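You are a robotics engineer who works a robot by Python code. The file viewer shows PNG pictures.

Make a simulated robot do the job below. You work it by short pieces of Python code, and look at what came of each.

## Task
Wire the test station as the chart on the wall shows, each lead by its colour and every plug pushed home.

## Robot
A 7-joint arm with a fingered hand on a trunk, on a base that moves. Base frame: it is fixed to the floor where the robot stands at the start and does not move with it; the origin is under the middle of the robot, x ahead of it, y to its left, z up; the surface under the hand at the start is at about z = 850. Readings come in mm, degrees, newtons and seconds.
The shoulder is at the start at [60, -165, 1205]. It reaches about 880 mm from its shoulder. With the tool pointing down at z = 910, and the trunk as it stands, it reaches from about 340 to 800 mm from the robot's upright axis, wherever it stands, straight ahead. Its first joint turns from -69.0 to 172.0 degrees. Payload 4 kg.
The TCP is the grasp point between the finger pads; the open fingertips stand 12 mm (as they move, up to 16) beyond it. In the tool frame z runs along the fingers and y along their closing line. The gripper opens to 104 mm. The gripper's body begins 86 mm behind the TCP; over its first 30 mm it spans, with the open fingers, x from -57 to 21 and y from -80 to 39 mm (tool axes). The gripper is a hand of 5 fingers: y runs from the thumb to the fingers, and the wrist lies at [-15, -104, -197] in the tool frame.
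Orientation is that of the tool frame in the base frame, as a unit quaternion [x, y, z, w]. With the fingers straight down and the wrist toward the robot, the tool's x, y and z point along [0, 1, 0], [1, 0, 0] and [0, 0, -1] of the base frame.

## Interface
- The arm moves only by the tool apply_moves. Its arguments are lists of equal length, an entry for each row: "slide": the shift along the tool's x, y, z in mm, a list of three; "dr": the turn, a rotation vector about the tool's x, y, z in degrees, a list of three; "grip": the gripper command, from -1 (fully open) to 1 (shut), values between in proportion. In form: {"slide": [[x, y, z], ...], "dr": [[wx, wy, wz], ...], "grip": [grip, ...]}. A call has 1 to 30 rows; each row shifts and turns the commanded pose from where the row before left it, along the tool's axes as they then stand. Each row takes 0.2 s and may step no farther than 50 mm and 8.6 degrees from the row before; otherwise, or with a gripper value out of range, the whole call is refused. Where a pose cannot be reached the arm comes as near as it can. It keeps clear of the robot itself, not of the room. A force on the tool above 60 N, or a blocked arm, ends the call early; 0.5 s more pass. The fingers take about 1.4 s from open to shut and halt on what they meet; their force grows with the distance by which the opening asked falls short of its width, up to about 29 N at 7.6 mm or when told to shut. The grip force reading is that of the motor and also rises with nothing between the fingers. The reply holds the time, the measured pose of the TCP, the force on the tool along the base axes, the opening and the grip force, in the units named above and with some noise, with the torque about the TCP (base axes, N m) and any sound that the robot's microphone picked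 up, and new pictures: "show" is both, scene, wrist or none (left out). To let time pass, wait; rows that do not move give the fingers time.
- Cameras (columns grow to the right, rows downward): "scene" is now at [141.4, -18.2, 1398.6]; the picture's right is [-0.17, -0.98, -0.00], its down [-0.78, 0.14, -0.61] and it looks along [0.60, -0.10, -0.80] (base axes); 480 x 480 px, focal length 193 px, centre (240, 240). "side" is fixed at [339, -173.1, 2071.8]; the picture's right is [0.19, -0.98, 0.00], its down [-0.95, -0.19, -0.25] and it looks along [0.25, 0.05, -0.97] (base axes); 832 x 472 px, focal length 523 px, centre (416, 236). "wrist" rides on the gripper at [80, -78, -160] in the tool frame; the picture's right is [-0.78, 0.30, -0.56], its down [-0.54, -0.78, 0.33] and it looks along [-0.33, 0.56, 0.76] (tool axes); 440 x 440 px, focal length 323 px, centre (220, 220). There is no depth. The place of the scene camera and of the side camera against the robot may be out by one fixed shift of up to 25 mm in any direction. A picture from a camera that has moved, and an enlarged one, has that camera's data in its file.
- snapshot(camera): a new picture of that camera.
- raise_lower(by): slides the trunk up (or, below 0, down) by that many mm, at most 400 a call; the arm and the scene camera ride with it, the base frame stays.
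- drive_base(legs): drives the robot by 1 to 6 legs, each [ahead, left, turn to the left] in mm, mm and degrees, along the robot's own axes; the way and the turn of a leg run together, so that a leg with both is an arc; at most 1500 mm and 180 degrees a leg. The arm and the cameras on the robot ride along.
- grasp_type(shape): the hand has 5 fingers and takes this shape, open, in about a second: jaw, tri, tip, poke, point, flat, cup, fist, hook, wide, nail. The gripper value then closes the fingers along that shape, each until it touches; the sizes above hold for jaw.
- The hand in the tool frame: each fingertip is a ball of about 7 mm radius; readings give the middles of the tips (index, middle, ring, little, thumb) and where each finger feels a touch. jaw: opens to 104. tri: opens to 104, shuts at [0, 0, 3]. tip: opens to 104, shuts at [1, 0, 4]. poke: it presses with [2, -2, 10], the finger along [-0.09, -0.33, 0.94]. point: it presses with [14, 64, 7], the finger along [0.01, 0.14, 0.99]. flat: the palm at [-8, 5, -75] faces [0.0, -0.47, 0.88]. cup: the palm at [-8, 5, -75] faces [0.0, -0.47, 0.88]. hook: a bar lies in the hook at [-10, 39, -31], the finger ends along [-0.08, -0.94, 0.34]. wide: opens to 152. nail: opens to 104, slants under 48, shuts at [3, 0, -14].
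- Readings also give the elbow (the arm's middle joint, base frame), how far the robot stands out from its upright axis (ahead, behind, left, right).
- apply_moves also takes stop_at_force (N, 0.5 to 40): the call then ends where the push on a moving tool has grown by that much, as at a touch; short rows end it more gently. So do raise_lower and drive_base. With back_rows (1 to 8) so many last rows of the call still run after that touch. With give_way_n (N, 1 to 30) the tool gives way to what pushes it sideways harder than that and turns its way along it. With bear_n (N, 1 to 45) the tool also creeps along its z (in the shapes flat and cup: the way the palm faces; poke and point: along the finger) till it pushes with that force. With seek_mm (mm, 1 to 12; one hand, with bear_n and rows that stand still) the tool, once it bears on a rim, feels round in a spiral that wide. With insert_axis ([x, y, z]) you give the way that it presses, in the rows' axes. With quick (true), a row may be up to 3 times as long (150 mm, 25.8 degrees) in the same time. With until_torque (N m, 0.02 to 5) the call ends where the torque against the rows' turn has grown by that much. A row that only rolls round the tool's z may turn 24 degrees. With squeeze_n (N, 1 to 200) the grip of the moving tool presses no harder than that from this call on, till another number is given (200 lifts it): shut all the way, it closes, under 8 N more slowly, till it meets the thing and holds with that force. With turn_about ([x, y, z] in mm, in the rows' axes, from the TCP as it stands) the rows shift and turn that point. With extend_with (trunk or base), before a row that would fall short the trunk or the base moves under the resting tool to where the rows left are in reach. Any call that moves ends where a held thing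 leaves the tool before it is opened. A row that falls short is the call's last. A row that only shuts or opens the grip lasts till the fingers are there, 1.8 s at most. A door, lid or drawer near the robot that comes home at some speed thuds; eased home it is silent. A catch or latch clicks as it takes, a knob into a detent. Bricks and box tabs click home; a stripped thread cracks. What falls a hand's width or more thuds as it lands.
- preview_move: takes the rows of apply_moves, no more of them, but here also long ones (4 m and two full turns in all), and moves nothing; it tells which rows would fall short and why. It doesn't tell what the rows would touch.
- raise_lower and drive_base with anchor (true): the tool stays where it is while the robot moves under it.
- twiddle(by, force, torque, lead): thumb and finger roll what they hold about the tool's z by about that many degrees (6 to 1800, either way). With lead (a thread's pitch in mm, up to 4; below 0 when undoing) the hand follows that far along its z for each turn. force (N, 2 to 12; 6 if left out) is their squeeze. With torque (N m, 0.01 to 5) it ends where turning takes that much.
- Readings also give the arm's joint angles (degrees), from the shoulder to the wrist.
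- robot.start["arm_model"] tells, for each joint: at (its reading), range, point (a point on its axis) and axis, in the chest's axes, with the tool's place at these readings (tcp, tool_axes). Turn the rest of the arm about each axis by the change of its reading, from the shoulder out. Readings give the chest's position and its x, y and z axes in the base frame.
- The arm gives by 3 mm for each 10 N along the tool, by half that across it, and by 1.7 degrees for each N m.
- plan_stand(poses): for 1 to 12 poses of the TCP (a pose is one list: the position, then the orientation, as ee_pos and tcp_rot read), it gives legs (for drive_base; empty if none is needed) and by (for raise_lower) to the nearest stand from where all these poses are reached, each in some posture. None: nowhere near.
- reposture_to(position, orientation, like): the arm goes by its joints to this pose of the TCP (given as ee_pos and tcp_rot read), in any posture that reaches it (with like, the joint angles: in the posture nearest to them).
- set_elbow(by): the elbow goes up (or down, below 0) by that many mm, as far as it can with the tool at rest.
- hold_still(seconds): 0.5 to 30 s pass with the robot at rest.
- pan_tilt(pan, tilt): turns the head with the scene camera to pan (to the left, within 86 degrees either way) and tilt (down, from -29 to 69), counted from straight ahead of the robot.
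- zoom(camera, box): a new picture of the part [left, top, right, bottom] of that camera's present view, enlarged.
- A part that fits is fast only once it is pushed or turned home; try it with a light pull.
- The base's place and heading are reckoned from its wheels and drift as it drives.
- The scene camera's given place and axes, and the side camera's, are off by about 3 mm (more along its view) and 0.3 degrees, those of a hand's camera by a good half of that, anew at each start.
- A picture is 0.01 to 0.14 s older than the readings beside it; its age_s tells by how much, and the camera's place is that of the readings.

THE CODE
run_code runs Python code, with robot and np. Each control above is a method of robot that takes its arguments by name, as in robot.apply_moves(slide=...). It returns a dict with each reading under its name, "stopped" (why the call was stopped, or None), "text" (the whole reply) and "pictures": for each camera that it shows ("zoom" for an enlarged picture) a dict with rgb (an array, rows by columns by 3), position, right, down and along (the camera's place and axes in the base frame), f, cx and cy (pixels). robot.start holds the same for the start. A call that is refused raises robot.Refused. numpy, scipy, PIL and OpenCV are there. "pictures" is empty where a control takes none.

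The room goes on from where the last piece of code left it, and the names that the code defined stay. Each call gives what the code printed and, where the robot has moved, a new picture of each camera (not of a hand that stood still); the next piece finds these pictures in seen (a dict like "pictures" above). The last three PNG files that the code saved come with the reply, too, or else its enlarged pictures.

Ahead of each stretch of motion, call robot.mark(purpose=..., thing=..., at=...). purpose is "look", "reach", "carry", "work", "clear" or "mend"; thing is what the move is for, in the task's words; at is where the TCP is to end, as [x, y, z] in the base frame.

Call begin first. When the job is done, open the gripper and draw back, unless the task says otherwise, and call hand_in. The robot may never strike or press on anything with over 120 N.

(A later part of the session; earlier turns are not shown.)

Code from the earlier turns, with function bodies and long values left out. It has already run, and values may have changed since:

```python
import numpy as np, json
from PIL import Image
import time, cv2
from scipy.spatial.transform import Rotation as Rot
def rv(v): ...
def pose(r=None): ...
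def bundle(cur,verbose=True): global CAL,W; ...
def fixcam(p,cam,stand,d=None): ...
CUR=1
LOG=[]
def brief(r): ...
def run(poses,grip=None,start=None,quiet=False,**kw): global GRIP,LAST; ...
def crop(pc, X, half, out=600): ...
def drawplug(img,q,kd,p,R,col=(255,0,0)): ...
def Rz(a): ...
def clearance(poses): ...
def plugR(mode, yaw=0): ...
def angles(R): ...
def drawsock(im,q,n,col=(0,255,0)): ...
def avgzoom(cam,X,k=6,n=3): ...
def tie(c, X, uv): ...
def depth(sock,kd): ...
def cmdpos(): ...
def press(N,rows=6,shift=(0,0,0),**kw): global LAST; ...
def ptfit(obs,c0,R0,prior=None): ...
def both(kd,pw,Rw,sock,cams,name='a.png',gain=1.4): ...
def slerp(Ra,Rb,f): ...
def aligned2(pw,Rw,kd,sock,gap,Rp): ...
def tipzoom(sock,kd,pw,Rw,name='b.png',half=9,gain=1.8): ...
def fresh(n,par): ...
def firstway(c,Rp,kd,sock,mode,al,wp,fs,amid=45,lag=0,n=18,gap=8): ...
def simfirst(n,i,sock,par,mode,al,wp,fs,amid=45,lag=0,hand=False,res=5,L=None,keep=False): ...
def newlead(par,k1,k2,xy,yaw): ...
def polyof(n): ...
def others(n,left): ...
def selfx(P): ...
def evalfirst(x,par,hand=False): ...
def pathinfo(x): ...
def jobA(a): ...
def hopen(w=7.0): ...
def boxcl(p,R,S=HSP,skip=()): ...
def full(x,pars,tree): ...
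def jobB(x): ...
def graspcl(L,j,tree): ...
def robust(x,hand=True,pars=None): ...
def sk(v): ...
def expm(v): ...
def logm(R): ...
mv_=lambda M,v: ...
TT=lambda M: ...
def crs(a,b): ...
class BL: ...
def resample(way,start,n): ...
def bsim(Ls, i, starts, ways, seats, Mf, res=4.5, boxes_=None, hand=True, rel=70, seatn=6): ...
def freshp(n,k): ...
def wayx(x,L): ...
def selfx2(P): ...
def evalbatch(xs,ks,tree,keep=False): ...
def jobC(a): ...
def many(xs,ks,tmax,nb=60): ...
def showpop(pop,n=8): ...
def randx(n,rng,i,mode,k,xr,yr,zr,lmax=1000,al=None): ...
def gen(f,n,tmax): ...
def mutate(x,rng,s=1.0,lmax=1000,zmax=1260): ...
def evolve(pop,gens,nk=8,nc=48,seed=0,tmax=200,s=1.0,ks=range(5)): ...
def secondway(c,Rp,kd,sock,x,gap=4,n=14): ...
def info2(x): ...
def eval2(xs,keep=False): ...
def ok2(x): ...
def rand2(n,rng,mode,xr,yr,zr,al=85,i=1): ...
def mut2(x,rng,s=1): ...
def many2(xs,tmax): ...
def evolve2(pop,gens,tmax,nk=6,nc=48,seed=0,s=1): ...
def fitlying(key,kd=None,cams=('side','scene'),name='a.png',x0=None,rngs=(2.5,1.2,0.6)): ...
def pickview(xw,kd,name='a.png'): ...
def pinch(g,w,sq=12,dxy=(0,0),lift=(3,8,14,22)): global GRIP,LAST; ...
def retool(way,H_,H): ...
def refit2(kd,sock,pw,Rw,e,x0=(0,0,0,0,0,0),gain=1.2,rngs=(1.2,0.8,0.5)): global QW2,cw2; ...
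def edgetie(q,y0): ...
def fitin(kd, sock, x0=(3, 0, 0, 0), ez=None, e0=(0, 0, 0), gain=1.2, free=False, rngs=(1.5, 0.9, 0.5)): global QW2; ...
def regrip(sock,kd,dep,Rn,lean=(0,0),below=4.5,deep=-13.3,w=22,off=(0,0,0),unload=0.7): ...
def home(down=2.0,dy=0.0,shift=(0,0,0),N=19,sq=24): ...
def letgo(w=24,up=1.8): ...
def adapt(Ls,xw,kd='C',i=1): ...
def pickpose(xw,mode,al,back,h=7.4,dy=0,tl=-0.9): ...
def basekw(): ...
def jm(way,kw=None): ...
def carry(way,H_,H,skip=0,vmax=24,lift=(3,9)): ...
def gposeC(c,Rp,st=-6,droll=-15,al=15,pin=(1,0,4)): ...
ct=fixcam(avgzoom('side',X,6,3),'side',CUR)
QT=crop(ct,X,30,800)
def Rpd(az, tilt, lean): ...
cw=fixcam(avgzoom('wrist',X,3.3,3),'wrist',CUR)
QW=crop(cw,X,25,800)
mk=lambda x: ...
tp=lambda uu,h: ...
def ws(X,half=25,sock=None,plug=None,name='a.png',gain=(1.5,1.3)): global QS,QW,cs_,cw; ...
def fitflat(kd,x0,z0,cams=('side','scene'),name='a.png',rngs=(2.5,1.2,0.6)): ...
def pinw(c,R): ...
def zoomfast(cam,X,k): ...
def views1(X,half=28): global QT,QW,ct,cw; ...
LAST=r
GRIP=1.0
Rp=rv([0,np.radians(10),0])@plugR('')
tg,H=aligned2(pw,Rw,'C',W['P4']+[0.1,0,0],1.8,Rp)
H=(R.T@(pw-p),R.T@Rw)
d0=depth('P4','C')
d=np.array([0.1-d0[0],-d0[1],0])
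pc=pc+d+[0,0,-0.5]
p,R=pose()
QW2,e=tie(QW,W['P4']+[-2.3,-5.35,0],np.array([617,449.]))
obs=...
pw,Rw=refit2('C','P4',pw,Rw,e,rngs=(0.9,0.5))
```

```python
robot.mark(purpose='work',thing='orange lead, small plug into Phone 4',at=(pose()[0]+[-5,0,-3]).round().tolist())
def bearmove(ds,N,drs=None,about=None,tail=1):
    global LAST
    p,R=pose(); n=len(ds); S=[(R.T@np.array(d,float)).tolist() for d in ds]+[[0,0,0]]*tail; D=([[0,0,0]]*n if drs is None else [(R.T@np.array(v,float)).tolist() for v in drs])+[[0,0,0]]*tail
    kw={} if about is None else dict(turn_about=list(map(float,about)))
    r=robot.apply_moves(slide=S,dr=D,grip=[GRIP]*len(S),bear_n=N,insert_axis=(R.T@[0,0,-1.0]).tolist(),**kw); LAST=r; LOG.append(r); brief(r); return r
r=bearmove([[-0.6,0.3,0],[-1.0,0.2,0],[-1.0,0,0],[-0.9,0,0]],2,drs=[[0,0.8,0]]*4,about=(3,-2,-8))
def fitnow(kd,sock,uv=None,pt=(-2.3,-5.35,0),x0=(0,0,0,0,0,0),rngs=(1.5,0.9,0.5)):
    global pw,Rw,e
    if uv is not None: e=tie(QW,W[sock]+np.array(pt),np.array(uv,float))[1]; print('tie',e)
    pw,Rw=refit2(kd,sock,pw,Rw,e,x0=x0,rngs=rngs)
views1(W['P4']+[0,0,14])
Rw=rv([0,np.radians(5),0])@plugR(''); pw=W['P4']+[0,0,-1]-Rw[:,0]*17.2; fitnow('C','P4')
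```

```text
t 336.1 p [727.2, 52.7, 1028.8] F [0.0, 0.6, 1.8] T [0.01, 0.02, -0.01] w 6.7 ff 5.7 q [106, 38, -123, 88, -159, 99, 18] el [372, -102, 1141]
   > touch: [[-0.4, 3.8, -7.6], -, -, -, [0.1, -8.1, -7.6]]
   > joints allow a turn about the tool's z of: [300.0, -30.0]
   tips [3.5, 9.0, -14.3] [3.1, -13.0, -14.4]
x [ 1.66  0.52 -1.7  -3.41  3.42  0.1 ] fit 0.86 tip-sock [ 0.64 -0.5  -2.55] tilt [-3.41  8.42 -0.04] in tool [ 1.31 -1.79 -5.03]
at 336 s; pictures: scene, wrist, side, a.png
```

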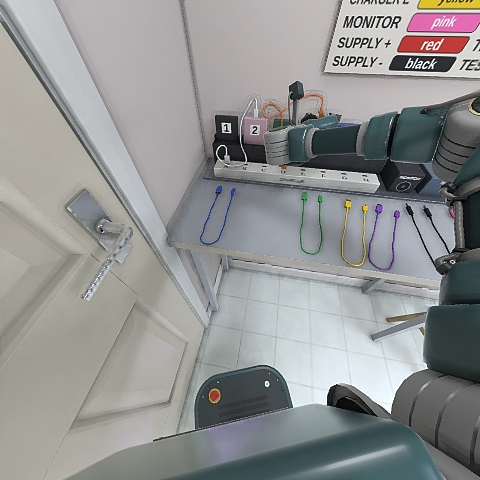

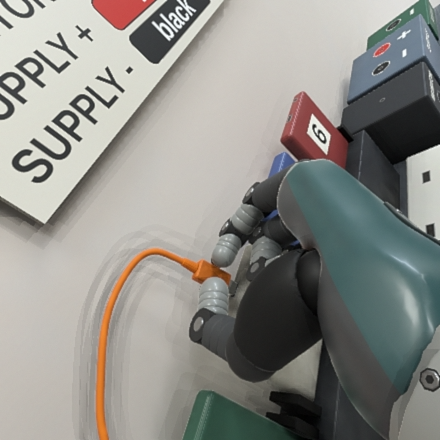

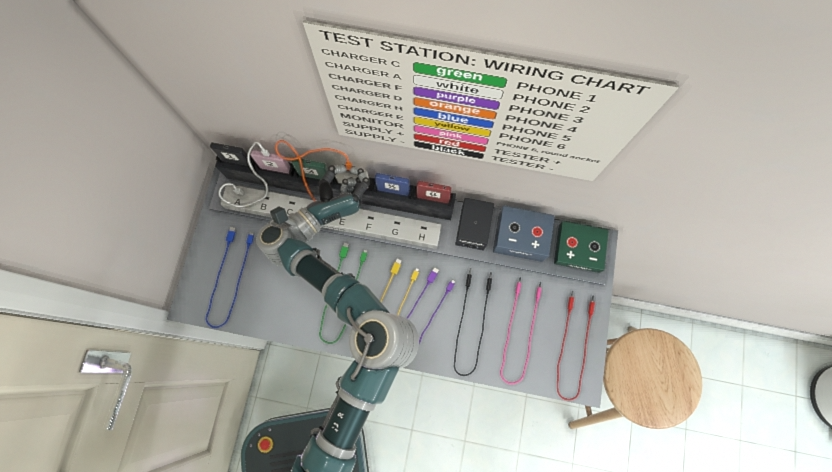

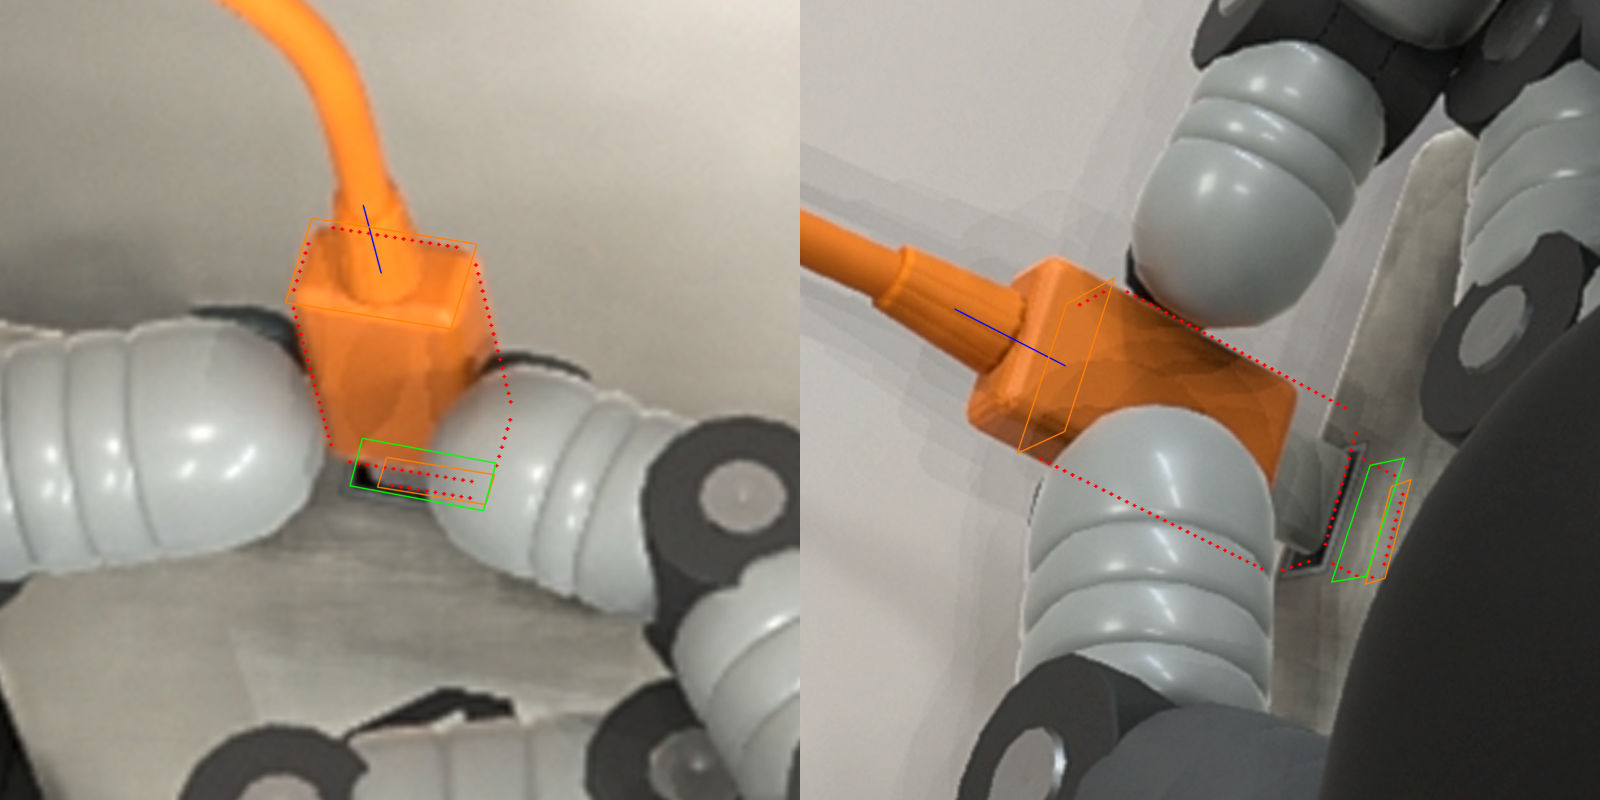

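```python
pw=W['P4']+[0.3,-0.5,0]-Rw[:,0]*17.2; fitnow('C','P4',uv=(567,444)); print(cmdpos()-pose()[0]); tipzoom('P4','C',pw,Rw)
```

```text
tie [-0.82 -1.17 -0.17]
x [-0.24 -0.3  -0.35  0.55 -0.1   1.67] fit 0.91 tip-sock [ 0.12 -0.71 -0.36] tilt [-2.98  8.27  1.66] in tool [ 3.44 -1.43 -5.8 ]
[-0.6  -1.23 -1.11]
at 336 s; pictures: scene, wrist, side, a.png, b.png
```

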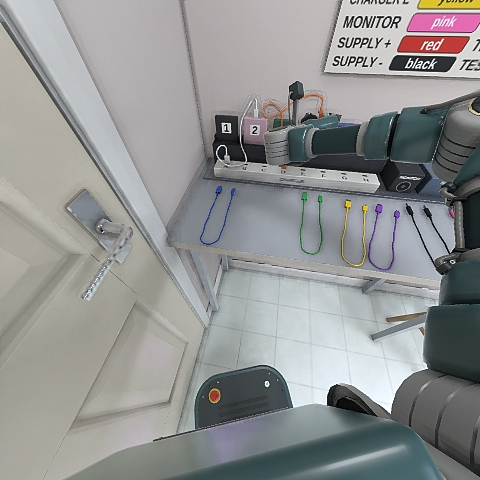

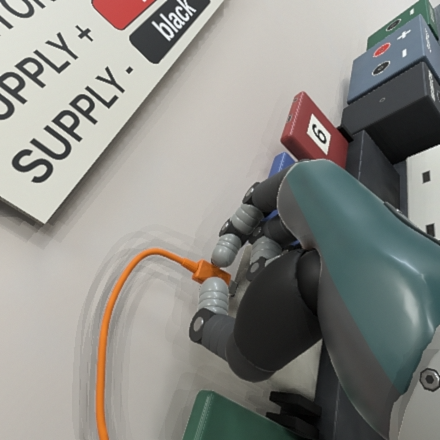

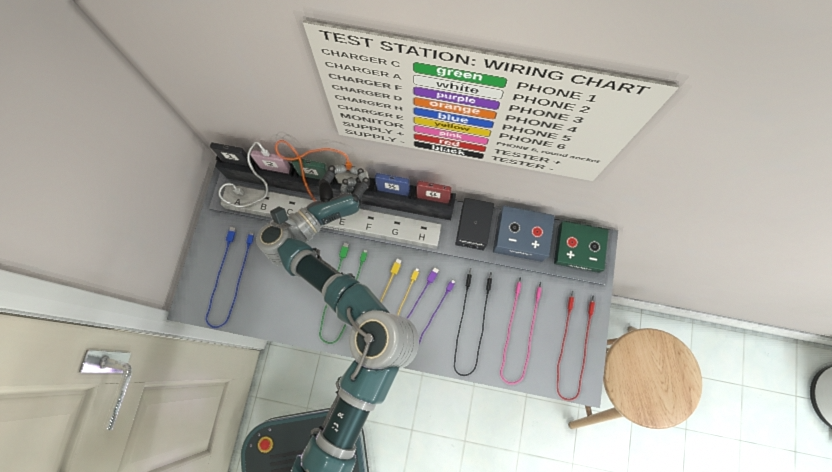

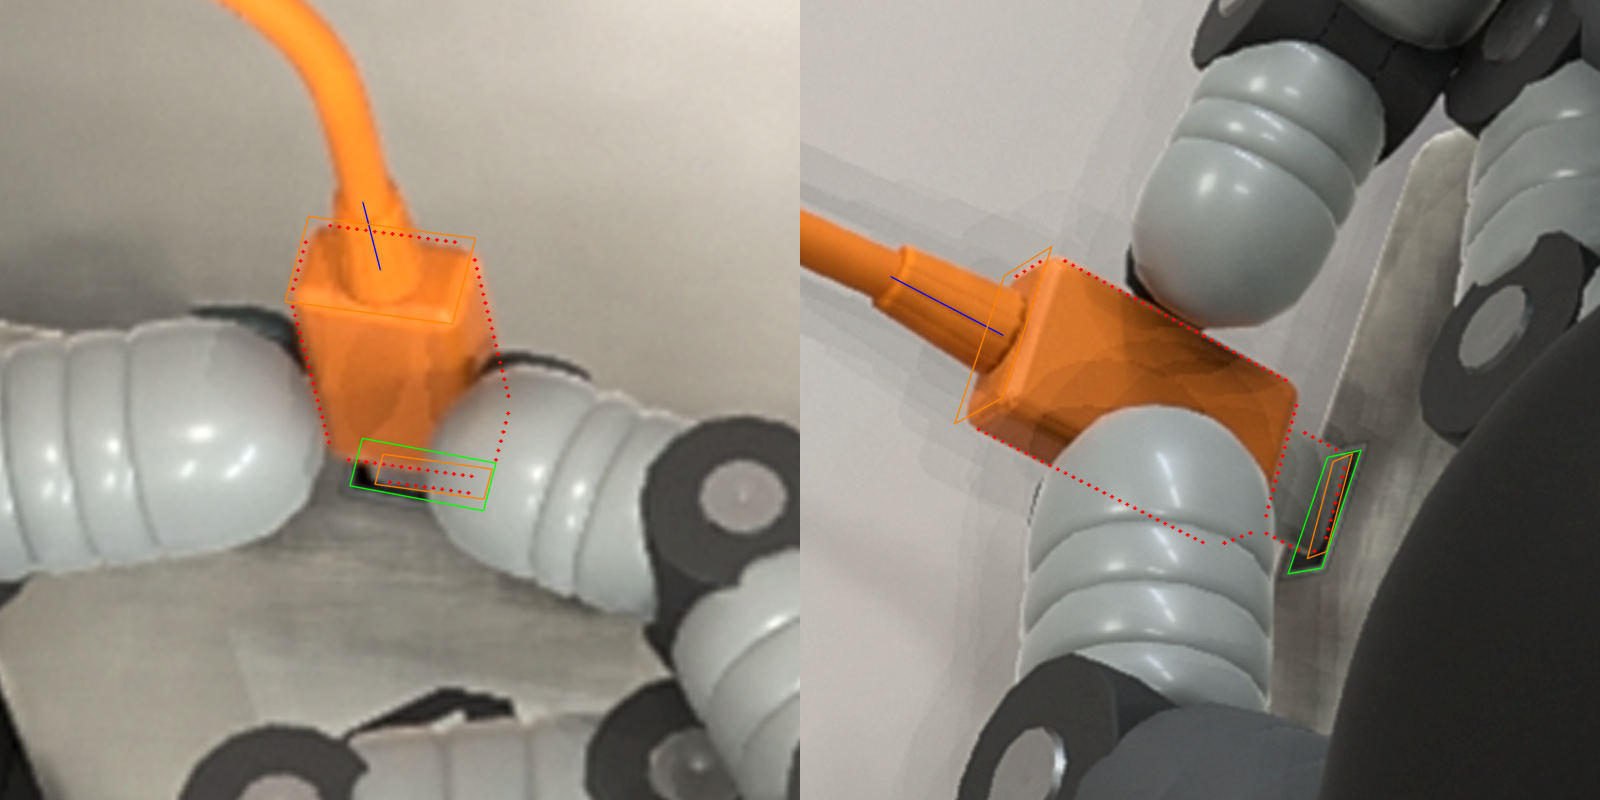

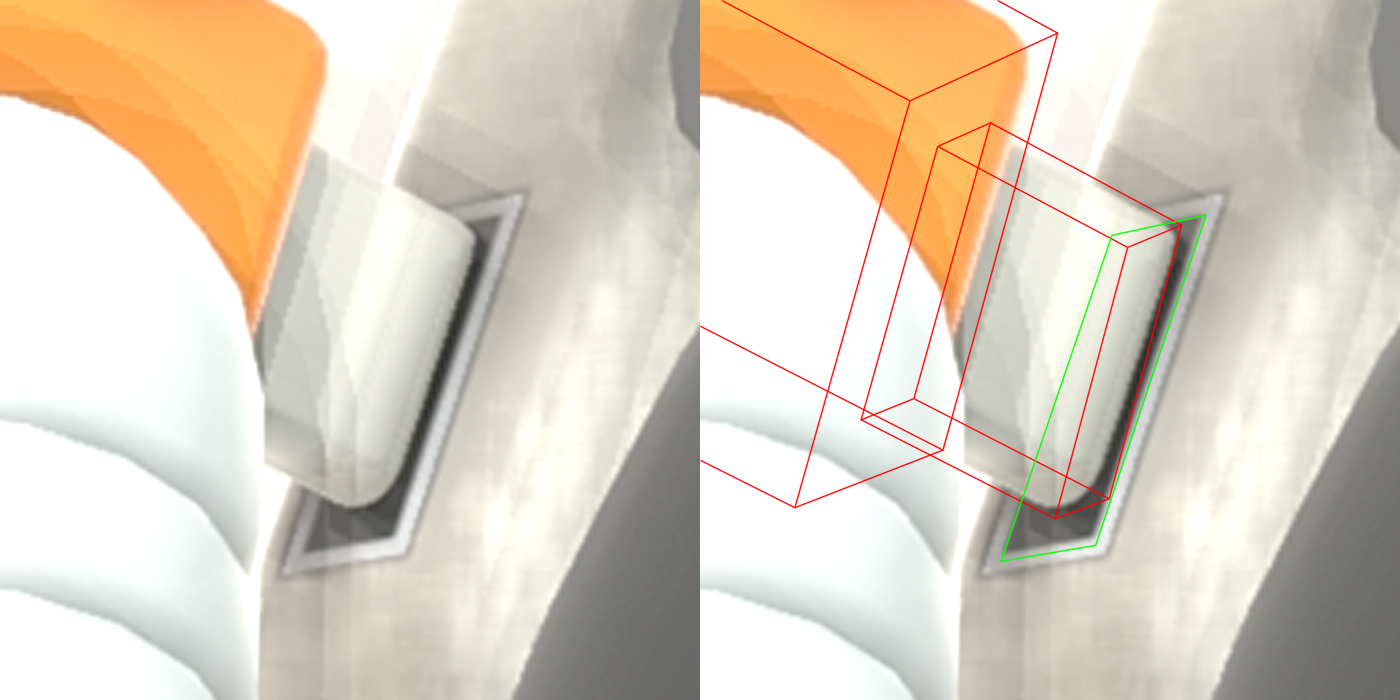

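```python
r=bearmove([[0,0.1,0.3],[0,0.1,0],[0,0,0],[-0.6,0,0],[-0.6,0,0],[-0.5,0,0]],1.8,drs=[[1.6,0,0],[1.6,0,0],[0,1.5,0],[0,2,0],[0,2,0],[0,2,0]],about=(1.5,-2,-7.5))
views1(W['P4']+[0,0,14])
Rw=rv([0,np.radians(4),0])@plugR(''); pw=W['P4']+[0,0,-1]-Rw[:,0]*17.2; both('C',pw,Rw,'P4',[QT,QW],gain=1.2)
```

```text
t 337.7 p [724.7, 51.9, 1027.1] F [0.5, -0.1, 0.1] T [-0.02, 0.02, 0.02] w 6.8 ff 5.3 q [108, 40, -120, 88, -152, 97, 13] el [370, -111, 1147]
   > touch: [[-0.4, 3.3, -7.8], -, -, -, [0.7, -8.6, -7.8]]
   > joints allow a turn about the tool's z of: [290.0, -40.0]
   tips [3.5, 9.0, -14.3] [3.1, -13.0, -14.4]
at 338 s; pictures: scene, wrist, side, a.png
```

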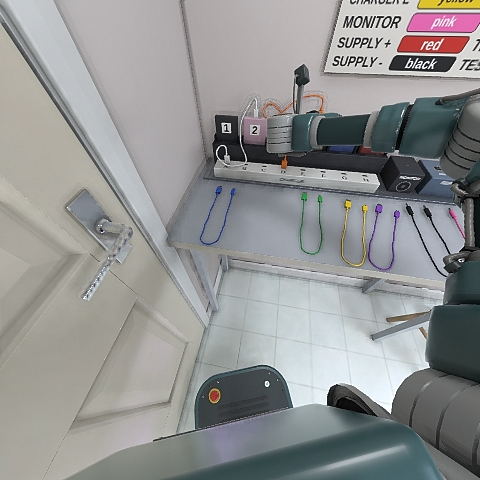

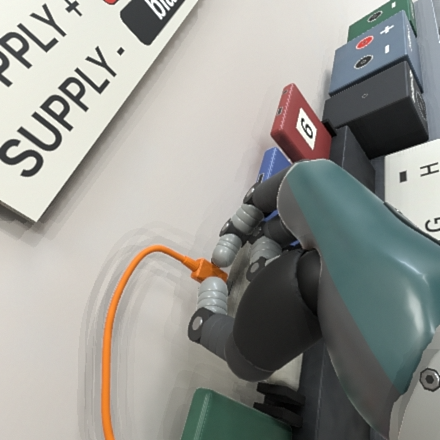

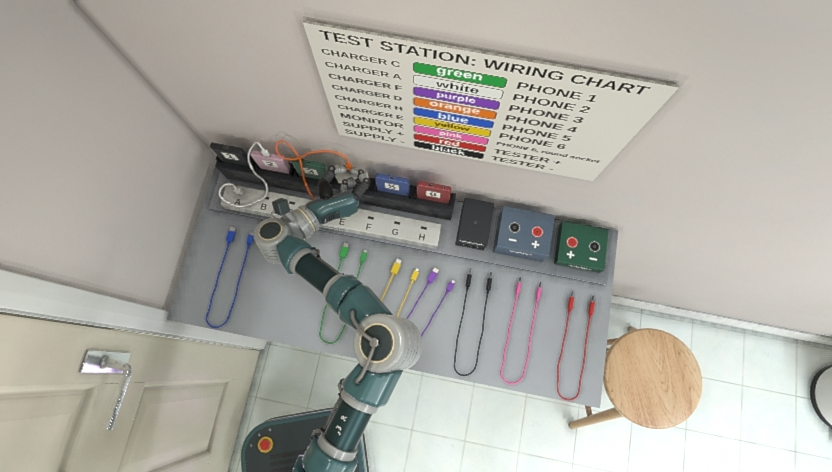

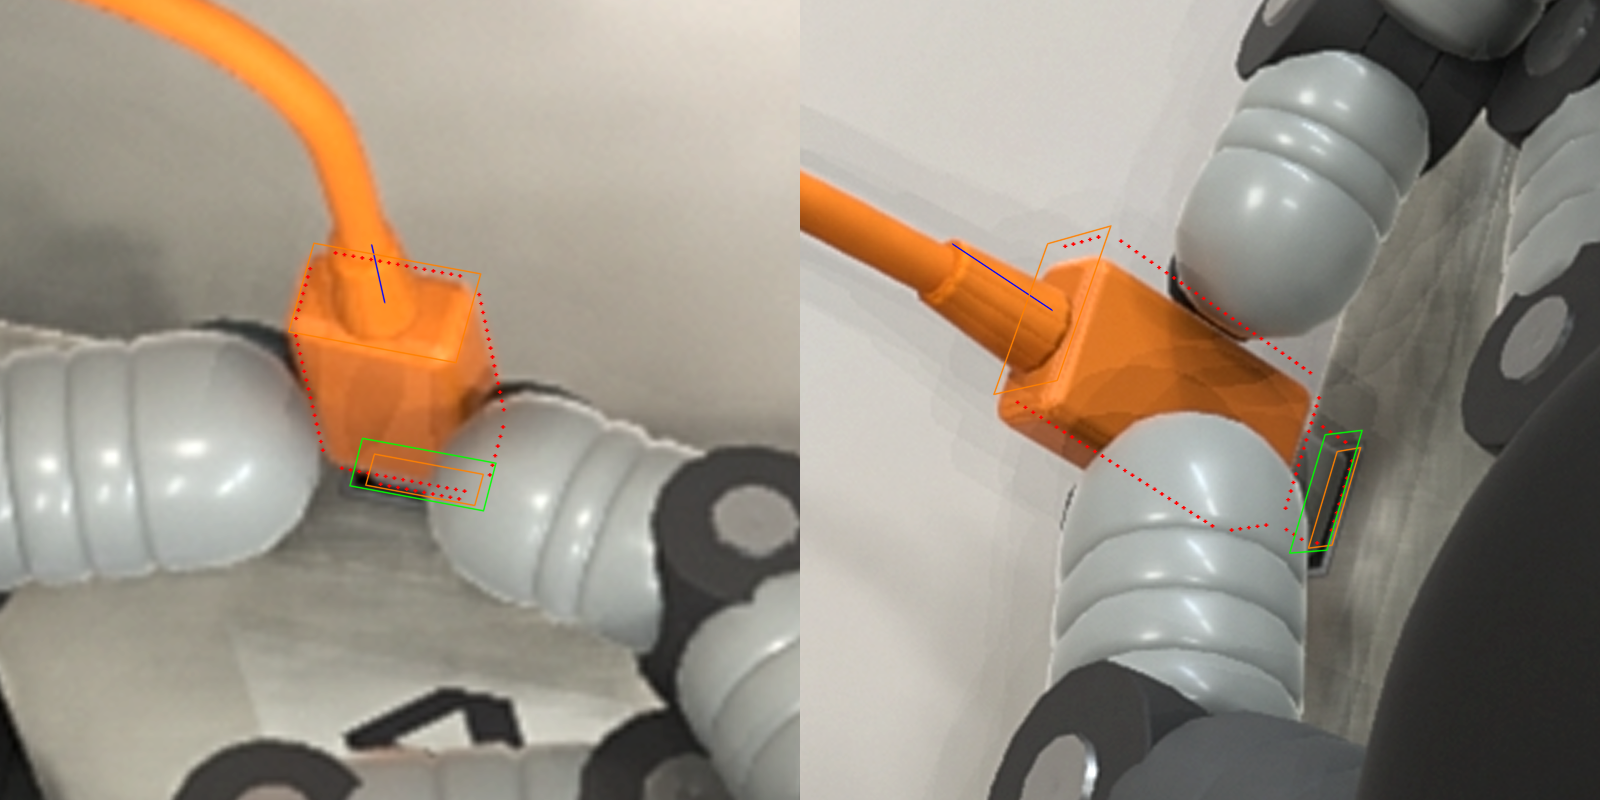

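```python
fitnow('C','P4',uv=(562,447))
r=press(4,rows=5)
views1(W['P4']+[0,0,14]); pw=pw+[0,0,-1.5]; both('C',pw,Rw,'P4',[QT,QW],gain=1.2)
```

```text
tie [-0.48 -1.58  0.49]
x [-0.38 -0.05  0.59 -2.21 -1.01 -1.8 ] fit 0.93 tip-sock [-0.08 -0.68 -0.42] tilt [-2.15  2.99 -1.88] in tool [ 4.51 -2.24 -5.82]
t 339.2 p [725.8, 52.5, 1023.4] F [0.1, 1.3, 2.0] T [0.0, 0.04, 0.01] w 7.0 ff 10.1 q [108, 40, -120, 88, -152, 97, 13] el [370, -108, 1147]
   > mean force: [-0.41, -0.36, 2.04]
   > touch: [[-0.8, 3.4, -9.8], -, -, -, [0.1, -7.6, -7.1]]
   > joints allow a turn about the tool's z of: [290.0, -40.0]
   tips [3.5, 9.0, -14.3] [3.0, -12.4, -14.2]
at 340 s; pictures: scene, wrist, side, a.png
```

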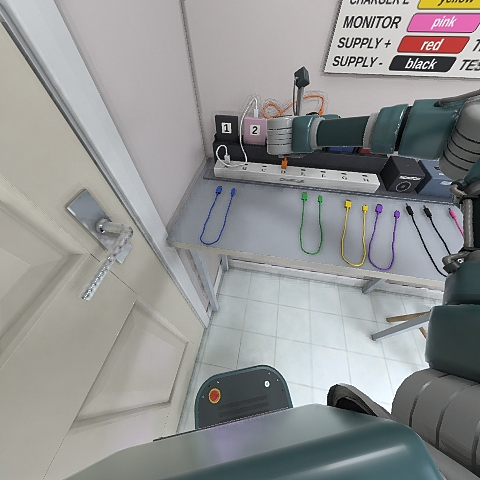

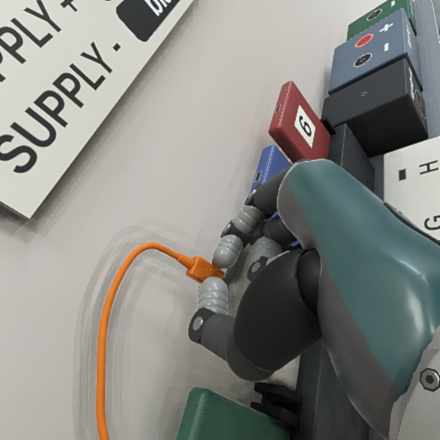

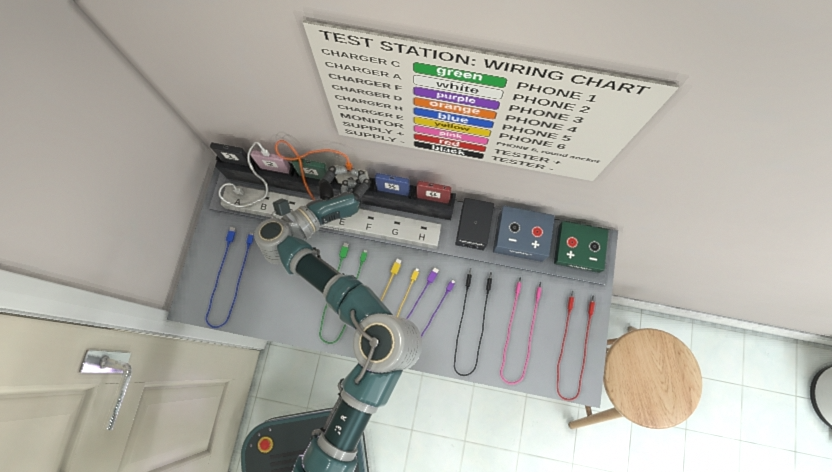

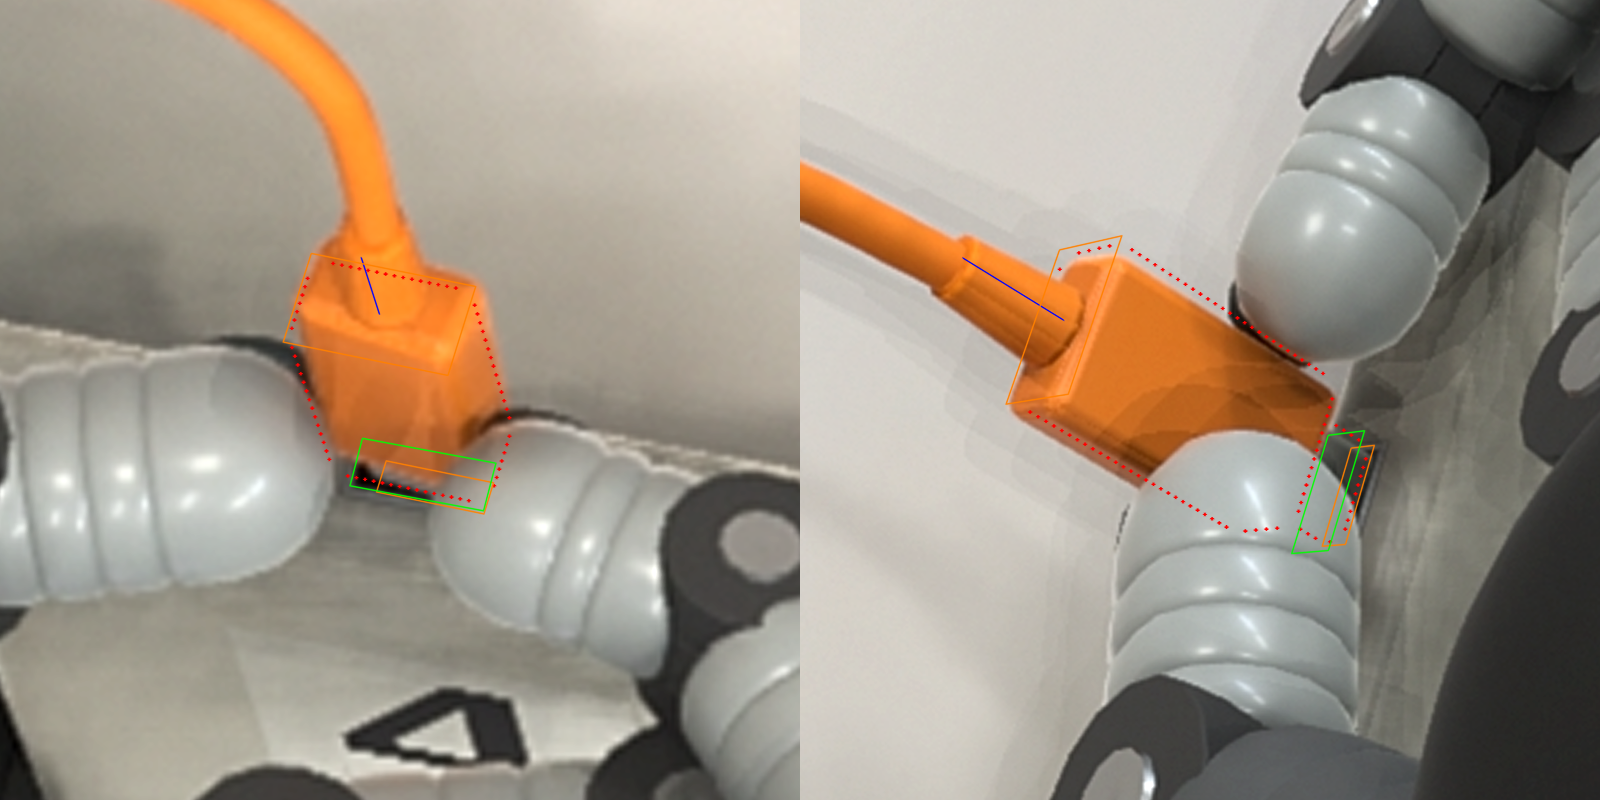

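```python
pw=W['P4']+[0.3,-0.8,0]-Rw[:,0]*17.2; Rw=Rz(-5)@Rw; fitnow('C','P4',uv=(583,440)); p,R=pose(); print(angles(R),cmdpos()-p)
T=np.array(LAST['fingertips']); print([Rw.T@(p+R@T[i]-pw) for i in (0,4)],[Rw.T@(p+R@np.array(LAST['touch'][i])-pw) for i in (0,4)])
tipzoom('P4','C',pw,Rw,gain=1.5)
q=crop(fixcam(avgzoom('side',W['P4'],6,5),'side',CUR),W['P4']+[0,0,3],12,700); im=cv2.convertScaleAbs(q['rgb'],alpha=1.5); im2=im.copy(); drawplug(im2,q,'C',pw,Rw); drawsock(im2,q,'P4'); Image.fromarray(np.hstack([im,im2])).save('c.png')
```

```text
tie [ 0.56 -0.74  1.09]
x [ 0.43  0.13 -1.23  1.19  1.9   1.03] fit 0.94 tip-sock [ 0.11 -0.25 -1.2 ] tilt [-0.97  5.03 -5.78] in tool [ 7.28 -1.76 -6.72]
(np.float64(12.262815583444507), np.float64(91.83284513945233), np.float64(0.3600270285337331)) [-1.28 -0.5  -0.23]
[array([ 3.27, 11.39,  6.85]), array([ 2.84, -9.9 ,  9.03])] [array([7.85, 5.21, 3.55]), array([ 6.82, -5.98,  1.91])]
at 340 s; pictures: scene, wrist, side, a.png, b.png, c.png
```

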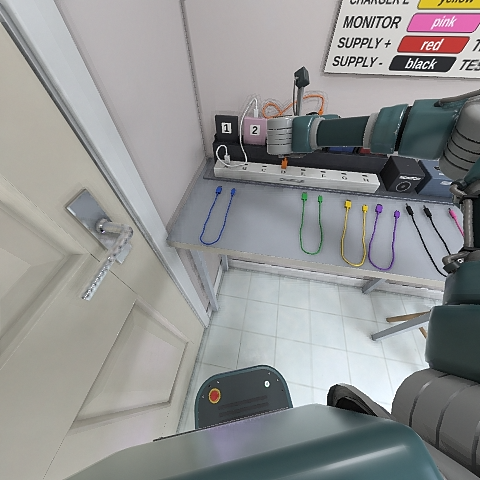

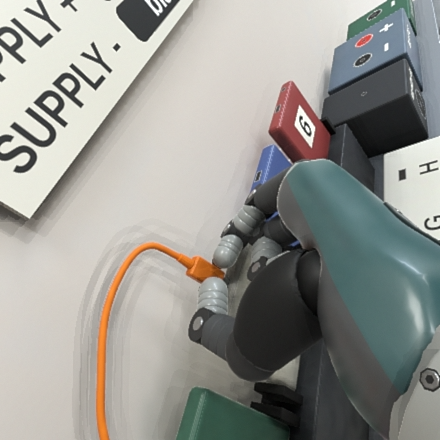

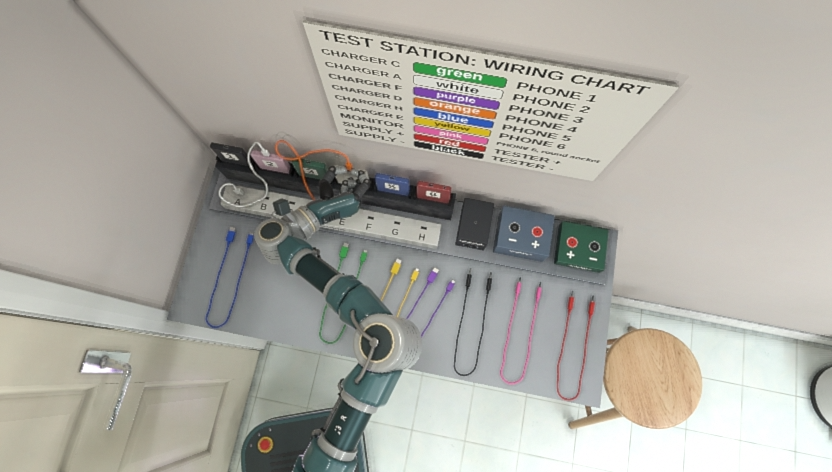

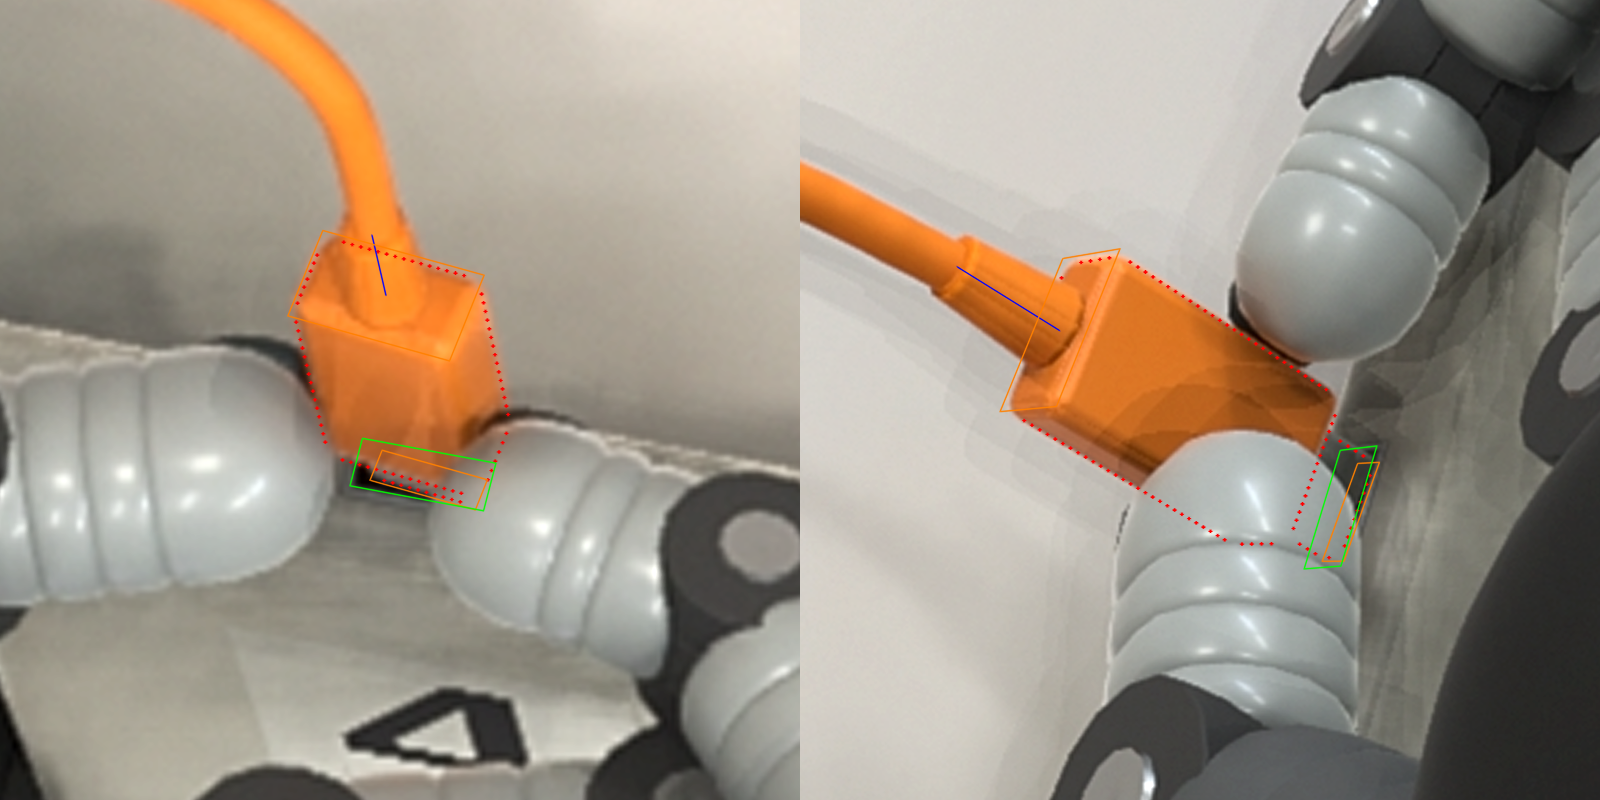

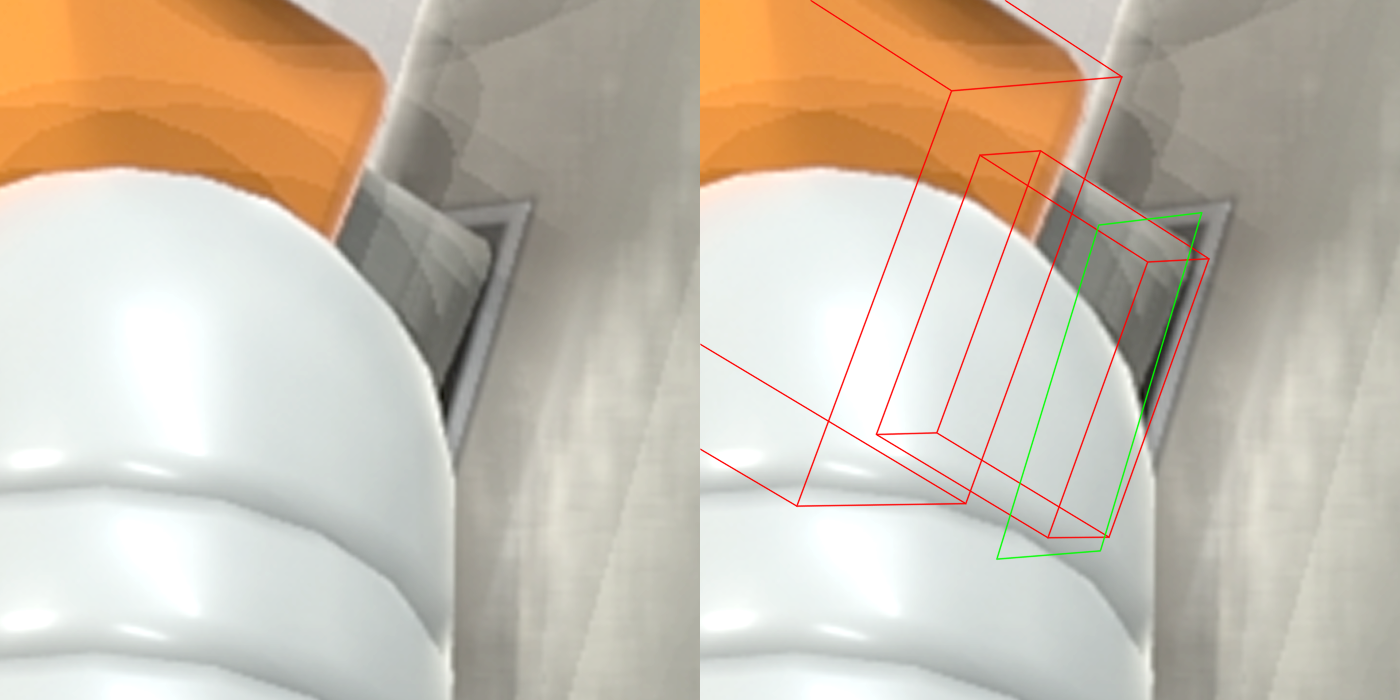

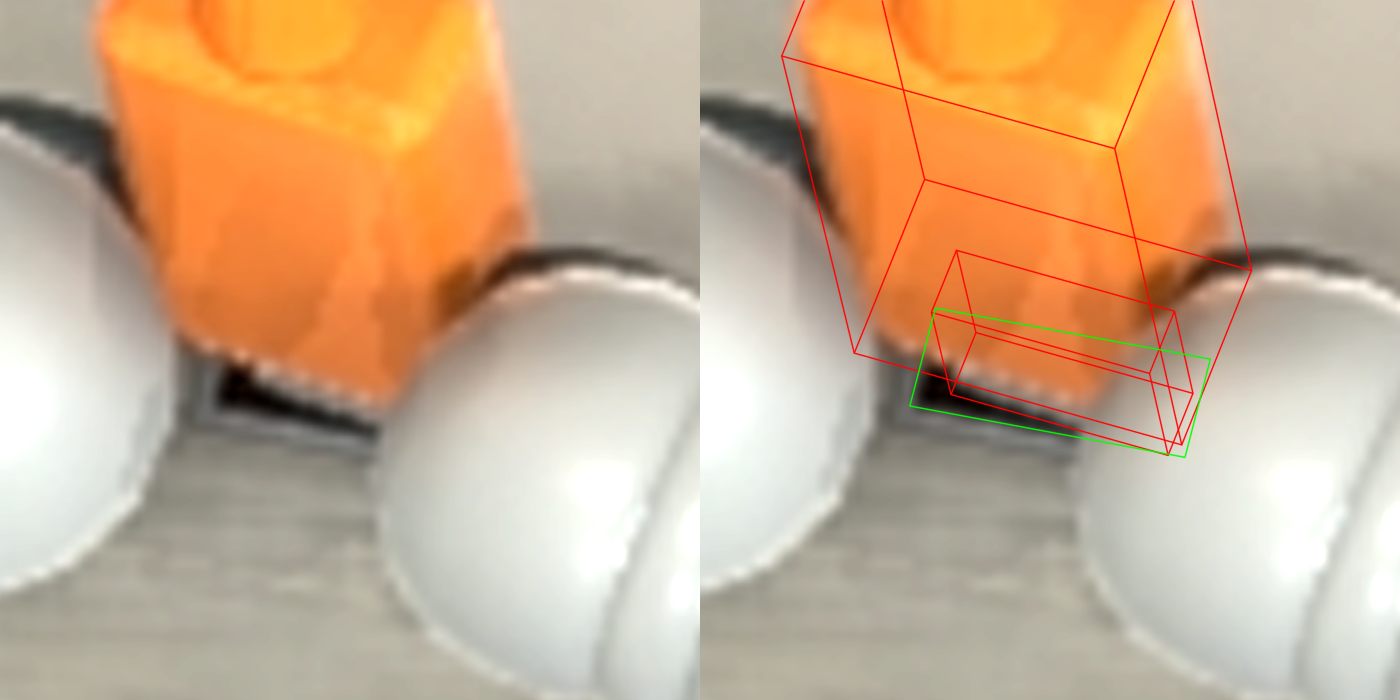

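```python
for r in LOG:
    p=r['ee_pos']
    if p[2]>985 and 225<p[1]<255 and p[0]>700:
        R=Rot.from_quat(r['tcp_rot']).as_matrix(); a=angles(R); T=r['fingertips']
        print(round(r['clock'],1),p,np.round(a).astype(int),'F',r['ft_force'],'w',r['gripper_width'],'ff',r['finger_force'],T[0],T[4],r.get('heard') or '',(r['stopped'] or '')[:25])
```

```text
177.8 [728.9, 237.9, 1034.2] [17 90  0] F [-0.5, -0.5, 0.3] w 6.7 ff 5.1 [4.1, 9.4, -14.3] [3.1, -14.5, -15.4]  
178.2 [728.6, 238.2, 1034.0] [17 90  0] F [-1.1, -0.9, 0.7] w 6.7 ff 4.9 [4.1, 9.4, -14.3] [3.1, -14.5, -15.4]  
181.4 [709.8, 238.4, 989.2] [ 3 90  0] F [0.3, 0.2, 1.1] w 6.7 ff 5.8 [4.1, 9.4, -14.3] [3.1, -14.5, -15.4]  
181.7 [709.8, 238.2, 989.3] [ 3 90  0] F [0.0, 0.5, 0.2] w 6.7 ff 5.8 [4.1, 9.4, -14.3] [3.1, -14.5, -15.4]  
182.8 [713.6, 238.2, 989.4] [ 2 90 -1] F [-0.4, -0.1, -0.4] w 6.6 ff 5.7 [4.1, 9.4, -14.3] [3.9, -12.3, -15.5]  stopped in row 3: the for
183.4 [714.0, 238.0, 989.7] [ 2 90 -1] F [0.5, 0.0, -0.1] w 6.6 ff 5.7 [4.1, 9.4, -14.3] [3.9, -12.3, -15.5]  
185.7 [725.3, 236.2, 1035.3] [ 1 88 -1] F [-0.8, -1.0, -0.3] w 6.6 ff 5.2 [4.1, 9.4, -14.3] [3.9, -12.3, -15.5]  
186.1 [725.3, 236.4, 1035.3] [ 1 88 -1] F [0.7, -0.5, 0.2] w 6.6 ff 5.6 [4.1, 9.4, -14.3] [3.9, -12.3, -15.5]  
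188.2 [723.9, 236.0, 1026.7] [-1 89 -2] F [-0.7, -0.3, 2.0] w 6.2 ff 8.5 [4.0, 9.3, -12.7] [4.2, -14.0, -14.3]  
189.1 [723.9, 236.2, 1026.5] [-1 89 -2] F [-0.1, 0.3, 1.6] w 4.5 ff 5.0 [4.1, 8.3, -12.7] [4.0, -12.5, -14.3]  
192.0 [713.0, 236.3, 995.4] [ 0 90 -2] F [-6.1, -0.5, -1.1] w 5.2 ff 12.2 [3.3, 9.3, -13.5] [1.9, -13.1, -15.3]  
192.5 [713.0, 236.3, 995.7] [ 0 90 -2] F [-6.8, -0.2, 1.1] w 4.9 ff 11.7 [3.3, 9.0, -13.4] [1.9, -13.1, -15.3]  
193.8 [718.5, 234.7, 996.4] [ 0 90 -2] F [-3.3, 1.3, -0.4] w 9.3 ff 0.1 [3.5, 10.2, -13.6] [2.4, -14.7, -15.0]  
195.4 [720.3, 235.8, 996.1] [ 0 90 -2] F [-4.9, -0.1, 0.2] w 7.8 ff 11.8 [3.9, 10.6, -13.9] [2.7, -13.3, -15.4]  
197.3 [730.1, 234.8, 1028.8] [ 0 90 -2] F [-1.0, -0.1, 0.4] w 6.4 ff 5.4 [3.4, 9.3, -12.7] [2.7, -13.3, -15.4]  
198.2 [730.0, 234.7, 1028.8] [ 0 90 -2] F [-1.7, 0.1, 0.2] w 6.4 ff 5.0 [3.4, 9.3, -12.7] [2.7, -13.3, -15.4]  
200.1 [728.9, 236.3, 1028.3] [-4 92 -4] F [-0.5, -0.1, 1.7] w 6.4 ff 5.5 [3.4, 9.3, -12.7] [2.7, -13.3, -15.4]  
200.5 [728.8, 236.2, 1028.3] [-4 92 -4] F [-1.0, -0.1, 1.0] w 6.3 ff 5.5 [3.4, 9.3, -12.7] [2.7, -13.3, -15.4]  
202.6 [727.9, 235.2, 1024.9] [-4 92 -4] F [-1.4, -1.3, 1.5] w 4.9 ff 20.0 [3.4, 9.3, -12.7] [4.5, -12.7, -14.5]  stopped in row 7: the for
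203.3 [727.7, 235.5, 1025.4] [-4 92 -4] F [-0.8, 0.2, 1.1] w 4.8 ff 9.7 [3.9, 10.0, -11.7] [3.0, -12.8, -13.7]  
204.7 [728.8, 234.0, 1024.6] [-4 93 -5] F [-0.9, -1.5, 7.5] w 5.4 ff 12.2 [2.6, 8.8, -12.7] [5.3, -12.6, -13.4]  
205.6 [729.2, 234.4, 1024.4] [-4 92 -5] F [-0.4, -3.2, 8.2] w 5.4 ff 12.0 [3.8, 8.4, -12.8] [5.3, -12.6, -13.4]  
206.3 [727.5, 236.9, 1023.2] [-4 93 -5] F [-0.8, -4.7, 10.8] w 5.0 ff 15.9 [2.8, 9.8, -12.0] [5.4, -12.0, -14.9]  
207.8 [727.0, 235.6, 1017.3] [12 91 -5] F [0.7, -4.4, 9.2] w 5.0 ff 15.7 [2.8, 9.8, -12.0] [5.4, -12.0, -14.9]  
208.5 [727.0, 235.5, 1017.2] [12 91 -5] F [0.3, -2.4, 8.8] w 5.0 ff 15.5 [2.8, 9.8, -12.0] [5.4, -12.0, -14.9]  
210.7 [727.5, 235.6, 1018.9] [12 91 -5] F [-1.0, -0.4, -1.0] w 22.6 ff 0.0 [3.9, 17.6, -14.7] [1.8, -19.8, -14.6]  
211.9 [733.5, 238.4, 1029.5] [12 90 -2] F [0.1, 0.3, 0.1] w 21.7 ff 0.1 [3.9, 17.6, -14.7] [2.3, -18.9, -14.8]  
212.9 [734.1, 238.4, 1032.4] [12 90 -2] F [0.5, 0.4, -0.8] w 21.7 ff 0.1 [3.9, 17.6, -14.7] [2.3, -18.9, -14.8]  
214.6 [734.1, 238.5, 1032.4] [12 90 -3] F [0.4, -0.7, 0.6] w 6.3 ff 23.8 [4.1, 9.1, -13.9] [1.5, -11.6, -15.6]  
215.4 [731.1, 236.9, 1030.8] [12 90 -2] F [0.7, 1.2, 2.1] w 6.3 ff 24.0 [4.1, 9.1, -13.9] [3.0, -12.3, -15.9]  
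217.1 [731.5, 235.3, 1024.0] [12 90 -3] F [0.8, -1.1, 16.0] w 6.3 ff 23.8 [4.1, 9.1, -13.9] [5.3, -12.1, -16.6] snap 
217.8 [731.2, 236.0, 1026.2] [12 90 -3] F [0.7, 0.0, 4.2] w 6.2 ff 23.4 [4.1, 9.1, -13.9] [5.3, -12.1, -16.6]  
219.1 [731.6, 237.8, 1025.1] [12 90 -3] F [-0.9, -0.2, 0.9] w 27.0 ff 0.0 [1.7, 20.8, -14.0] [1.9, -21.4, -14.6]
at 340 s; pictures: none, as the robot has not moved
```

```python
p,R=pose(); pc=cmdpos(); ab=R.T@(pw+Rw[:,0]*14-p)
S=[(R.T@np.array(d)).tolist() for d in ([0,0,0.7],[0,0.4,0.1],[0,0.4,0],[0,0,0])]; D=[(R.T@np.array(v,float)).tolist() for v in ([0,0,0],[0.5,0,3],[0.5,0,3],[0,0,0])]
r=robot.apply_moves(slide=S,dr=D,grip=[1]*4,turn_about=ab.tolist()); LAST=r; LOG.append(r); brief(r)
def tipviews(sock,half=11,name='a.png',gain=(1.4,1.5)):
    global ct,cw,QT,QW
    ct=zoomfast('side',W[sock]+[0,0,12],6); cw=zoomfast('wrist',W[sock]+[0,0,12],3.0); cz=zoomfast('wrist',W[sock]+[0,0,2],6); QT=crop(ct,W[sock]+[0,0,14],28,800); QW=crop(cw,W[sock]+[0,0,14],28,800)
    a=cv2.convertScaleAbs(crop(ct,W[sock]+[0,0,3],half,700)['rgb'],alpha=gain[0]); b=(np.clip(crop(cz,W[sock]+[0,0,2],half,700)['rgb']/255*gain[1],0,1)**0.7*255).astype(np.uint8)
    Image.fromarray(np.hstack([a,b])).save('b.png')
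tipviews('P4'); Rw=Rz(5)@Rw; both('C',pw,Rw,'P4',[QT,QW],gain=1.2)
```

```text
t 340.6 p [723.9, 53.0, 1024.7] F [0.6, 0.1, 0.5] T [-0.04, -0.01, -0.02] w 6.5 ff 5.1 q [109, 44, -120, 92, -154, 91, 12] el [360, -131, 1144]
   > touch: [[-0.2, 5.0, -8.0], -, -, -, [-0.4, -8.0, -7.6]]
   > joints allow a turn about the tool's z of: [360.0, -30.0]
   tips [3.8, 9.1, -12.8] [2.7, -13.7, -15.4]
at 341 s; pictures: scene, wrist, side, b.png, a.png
```

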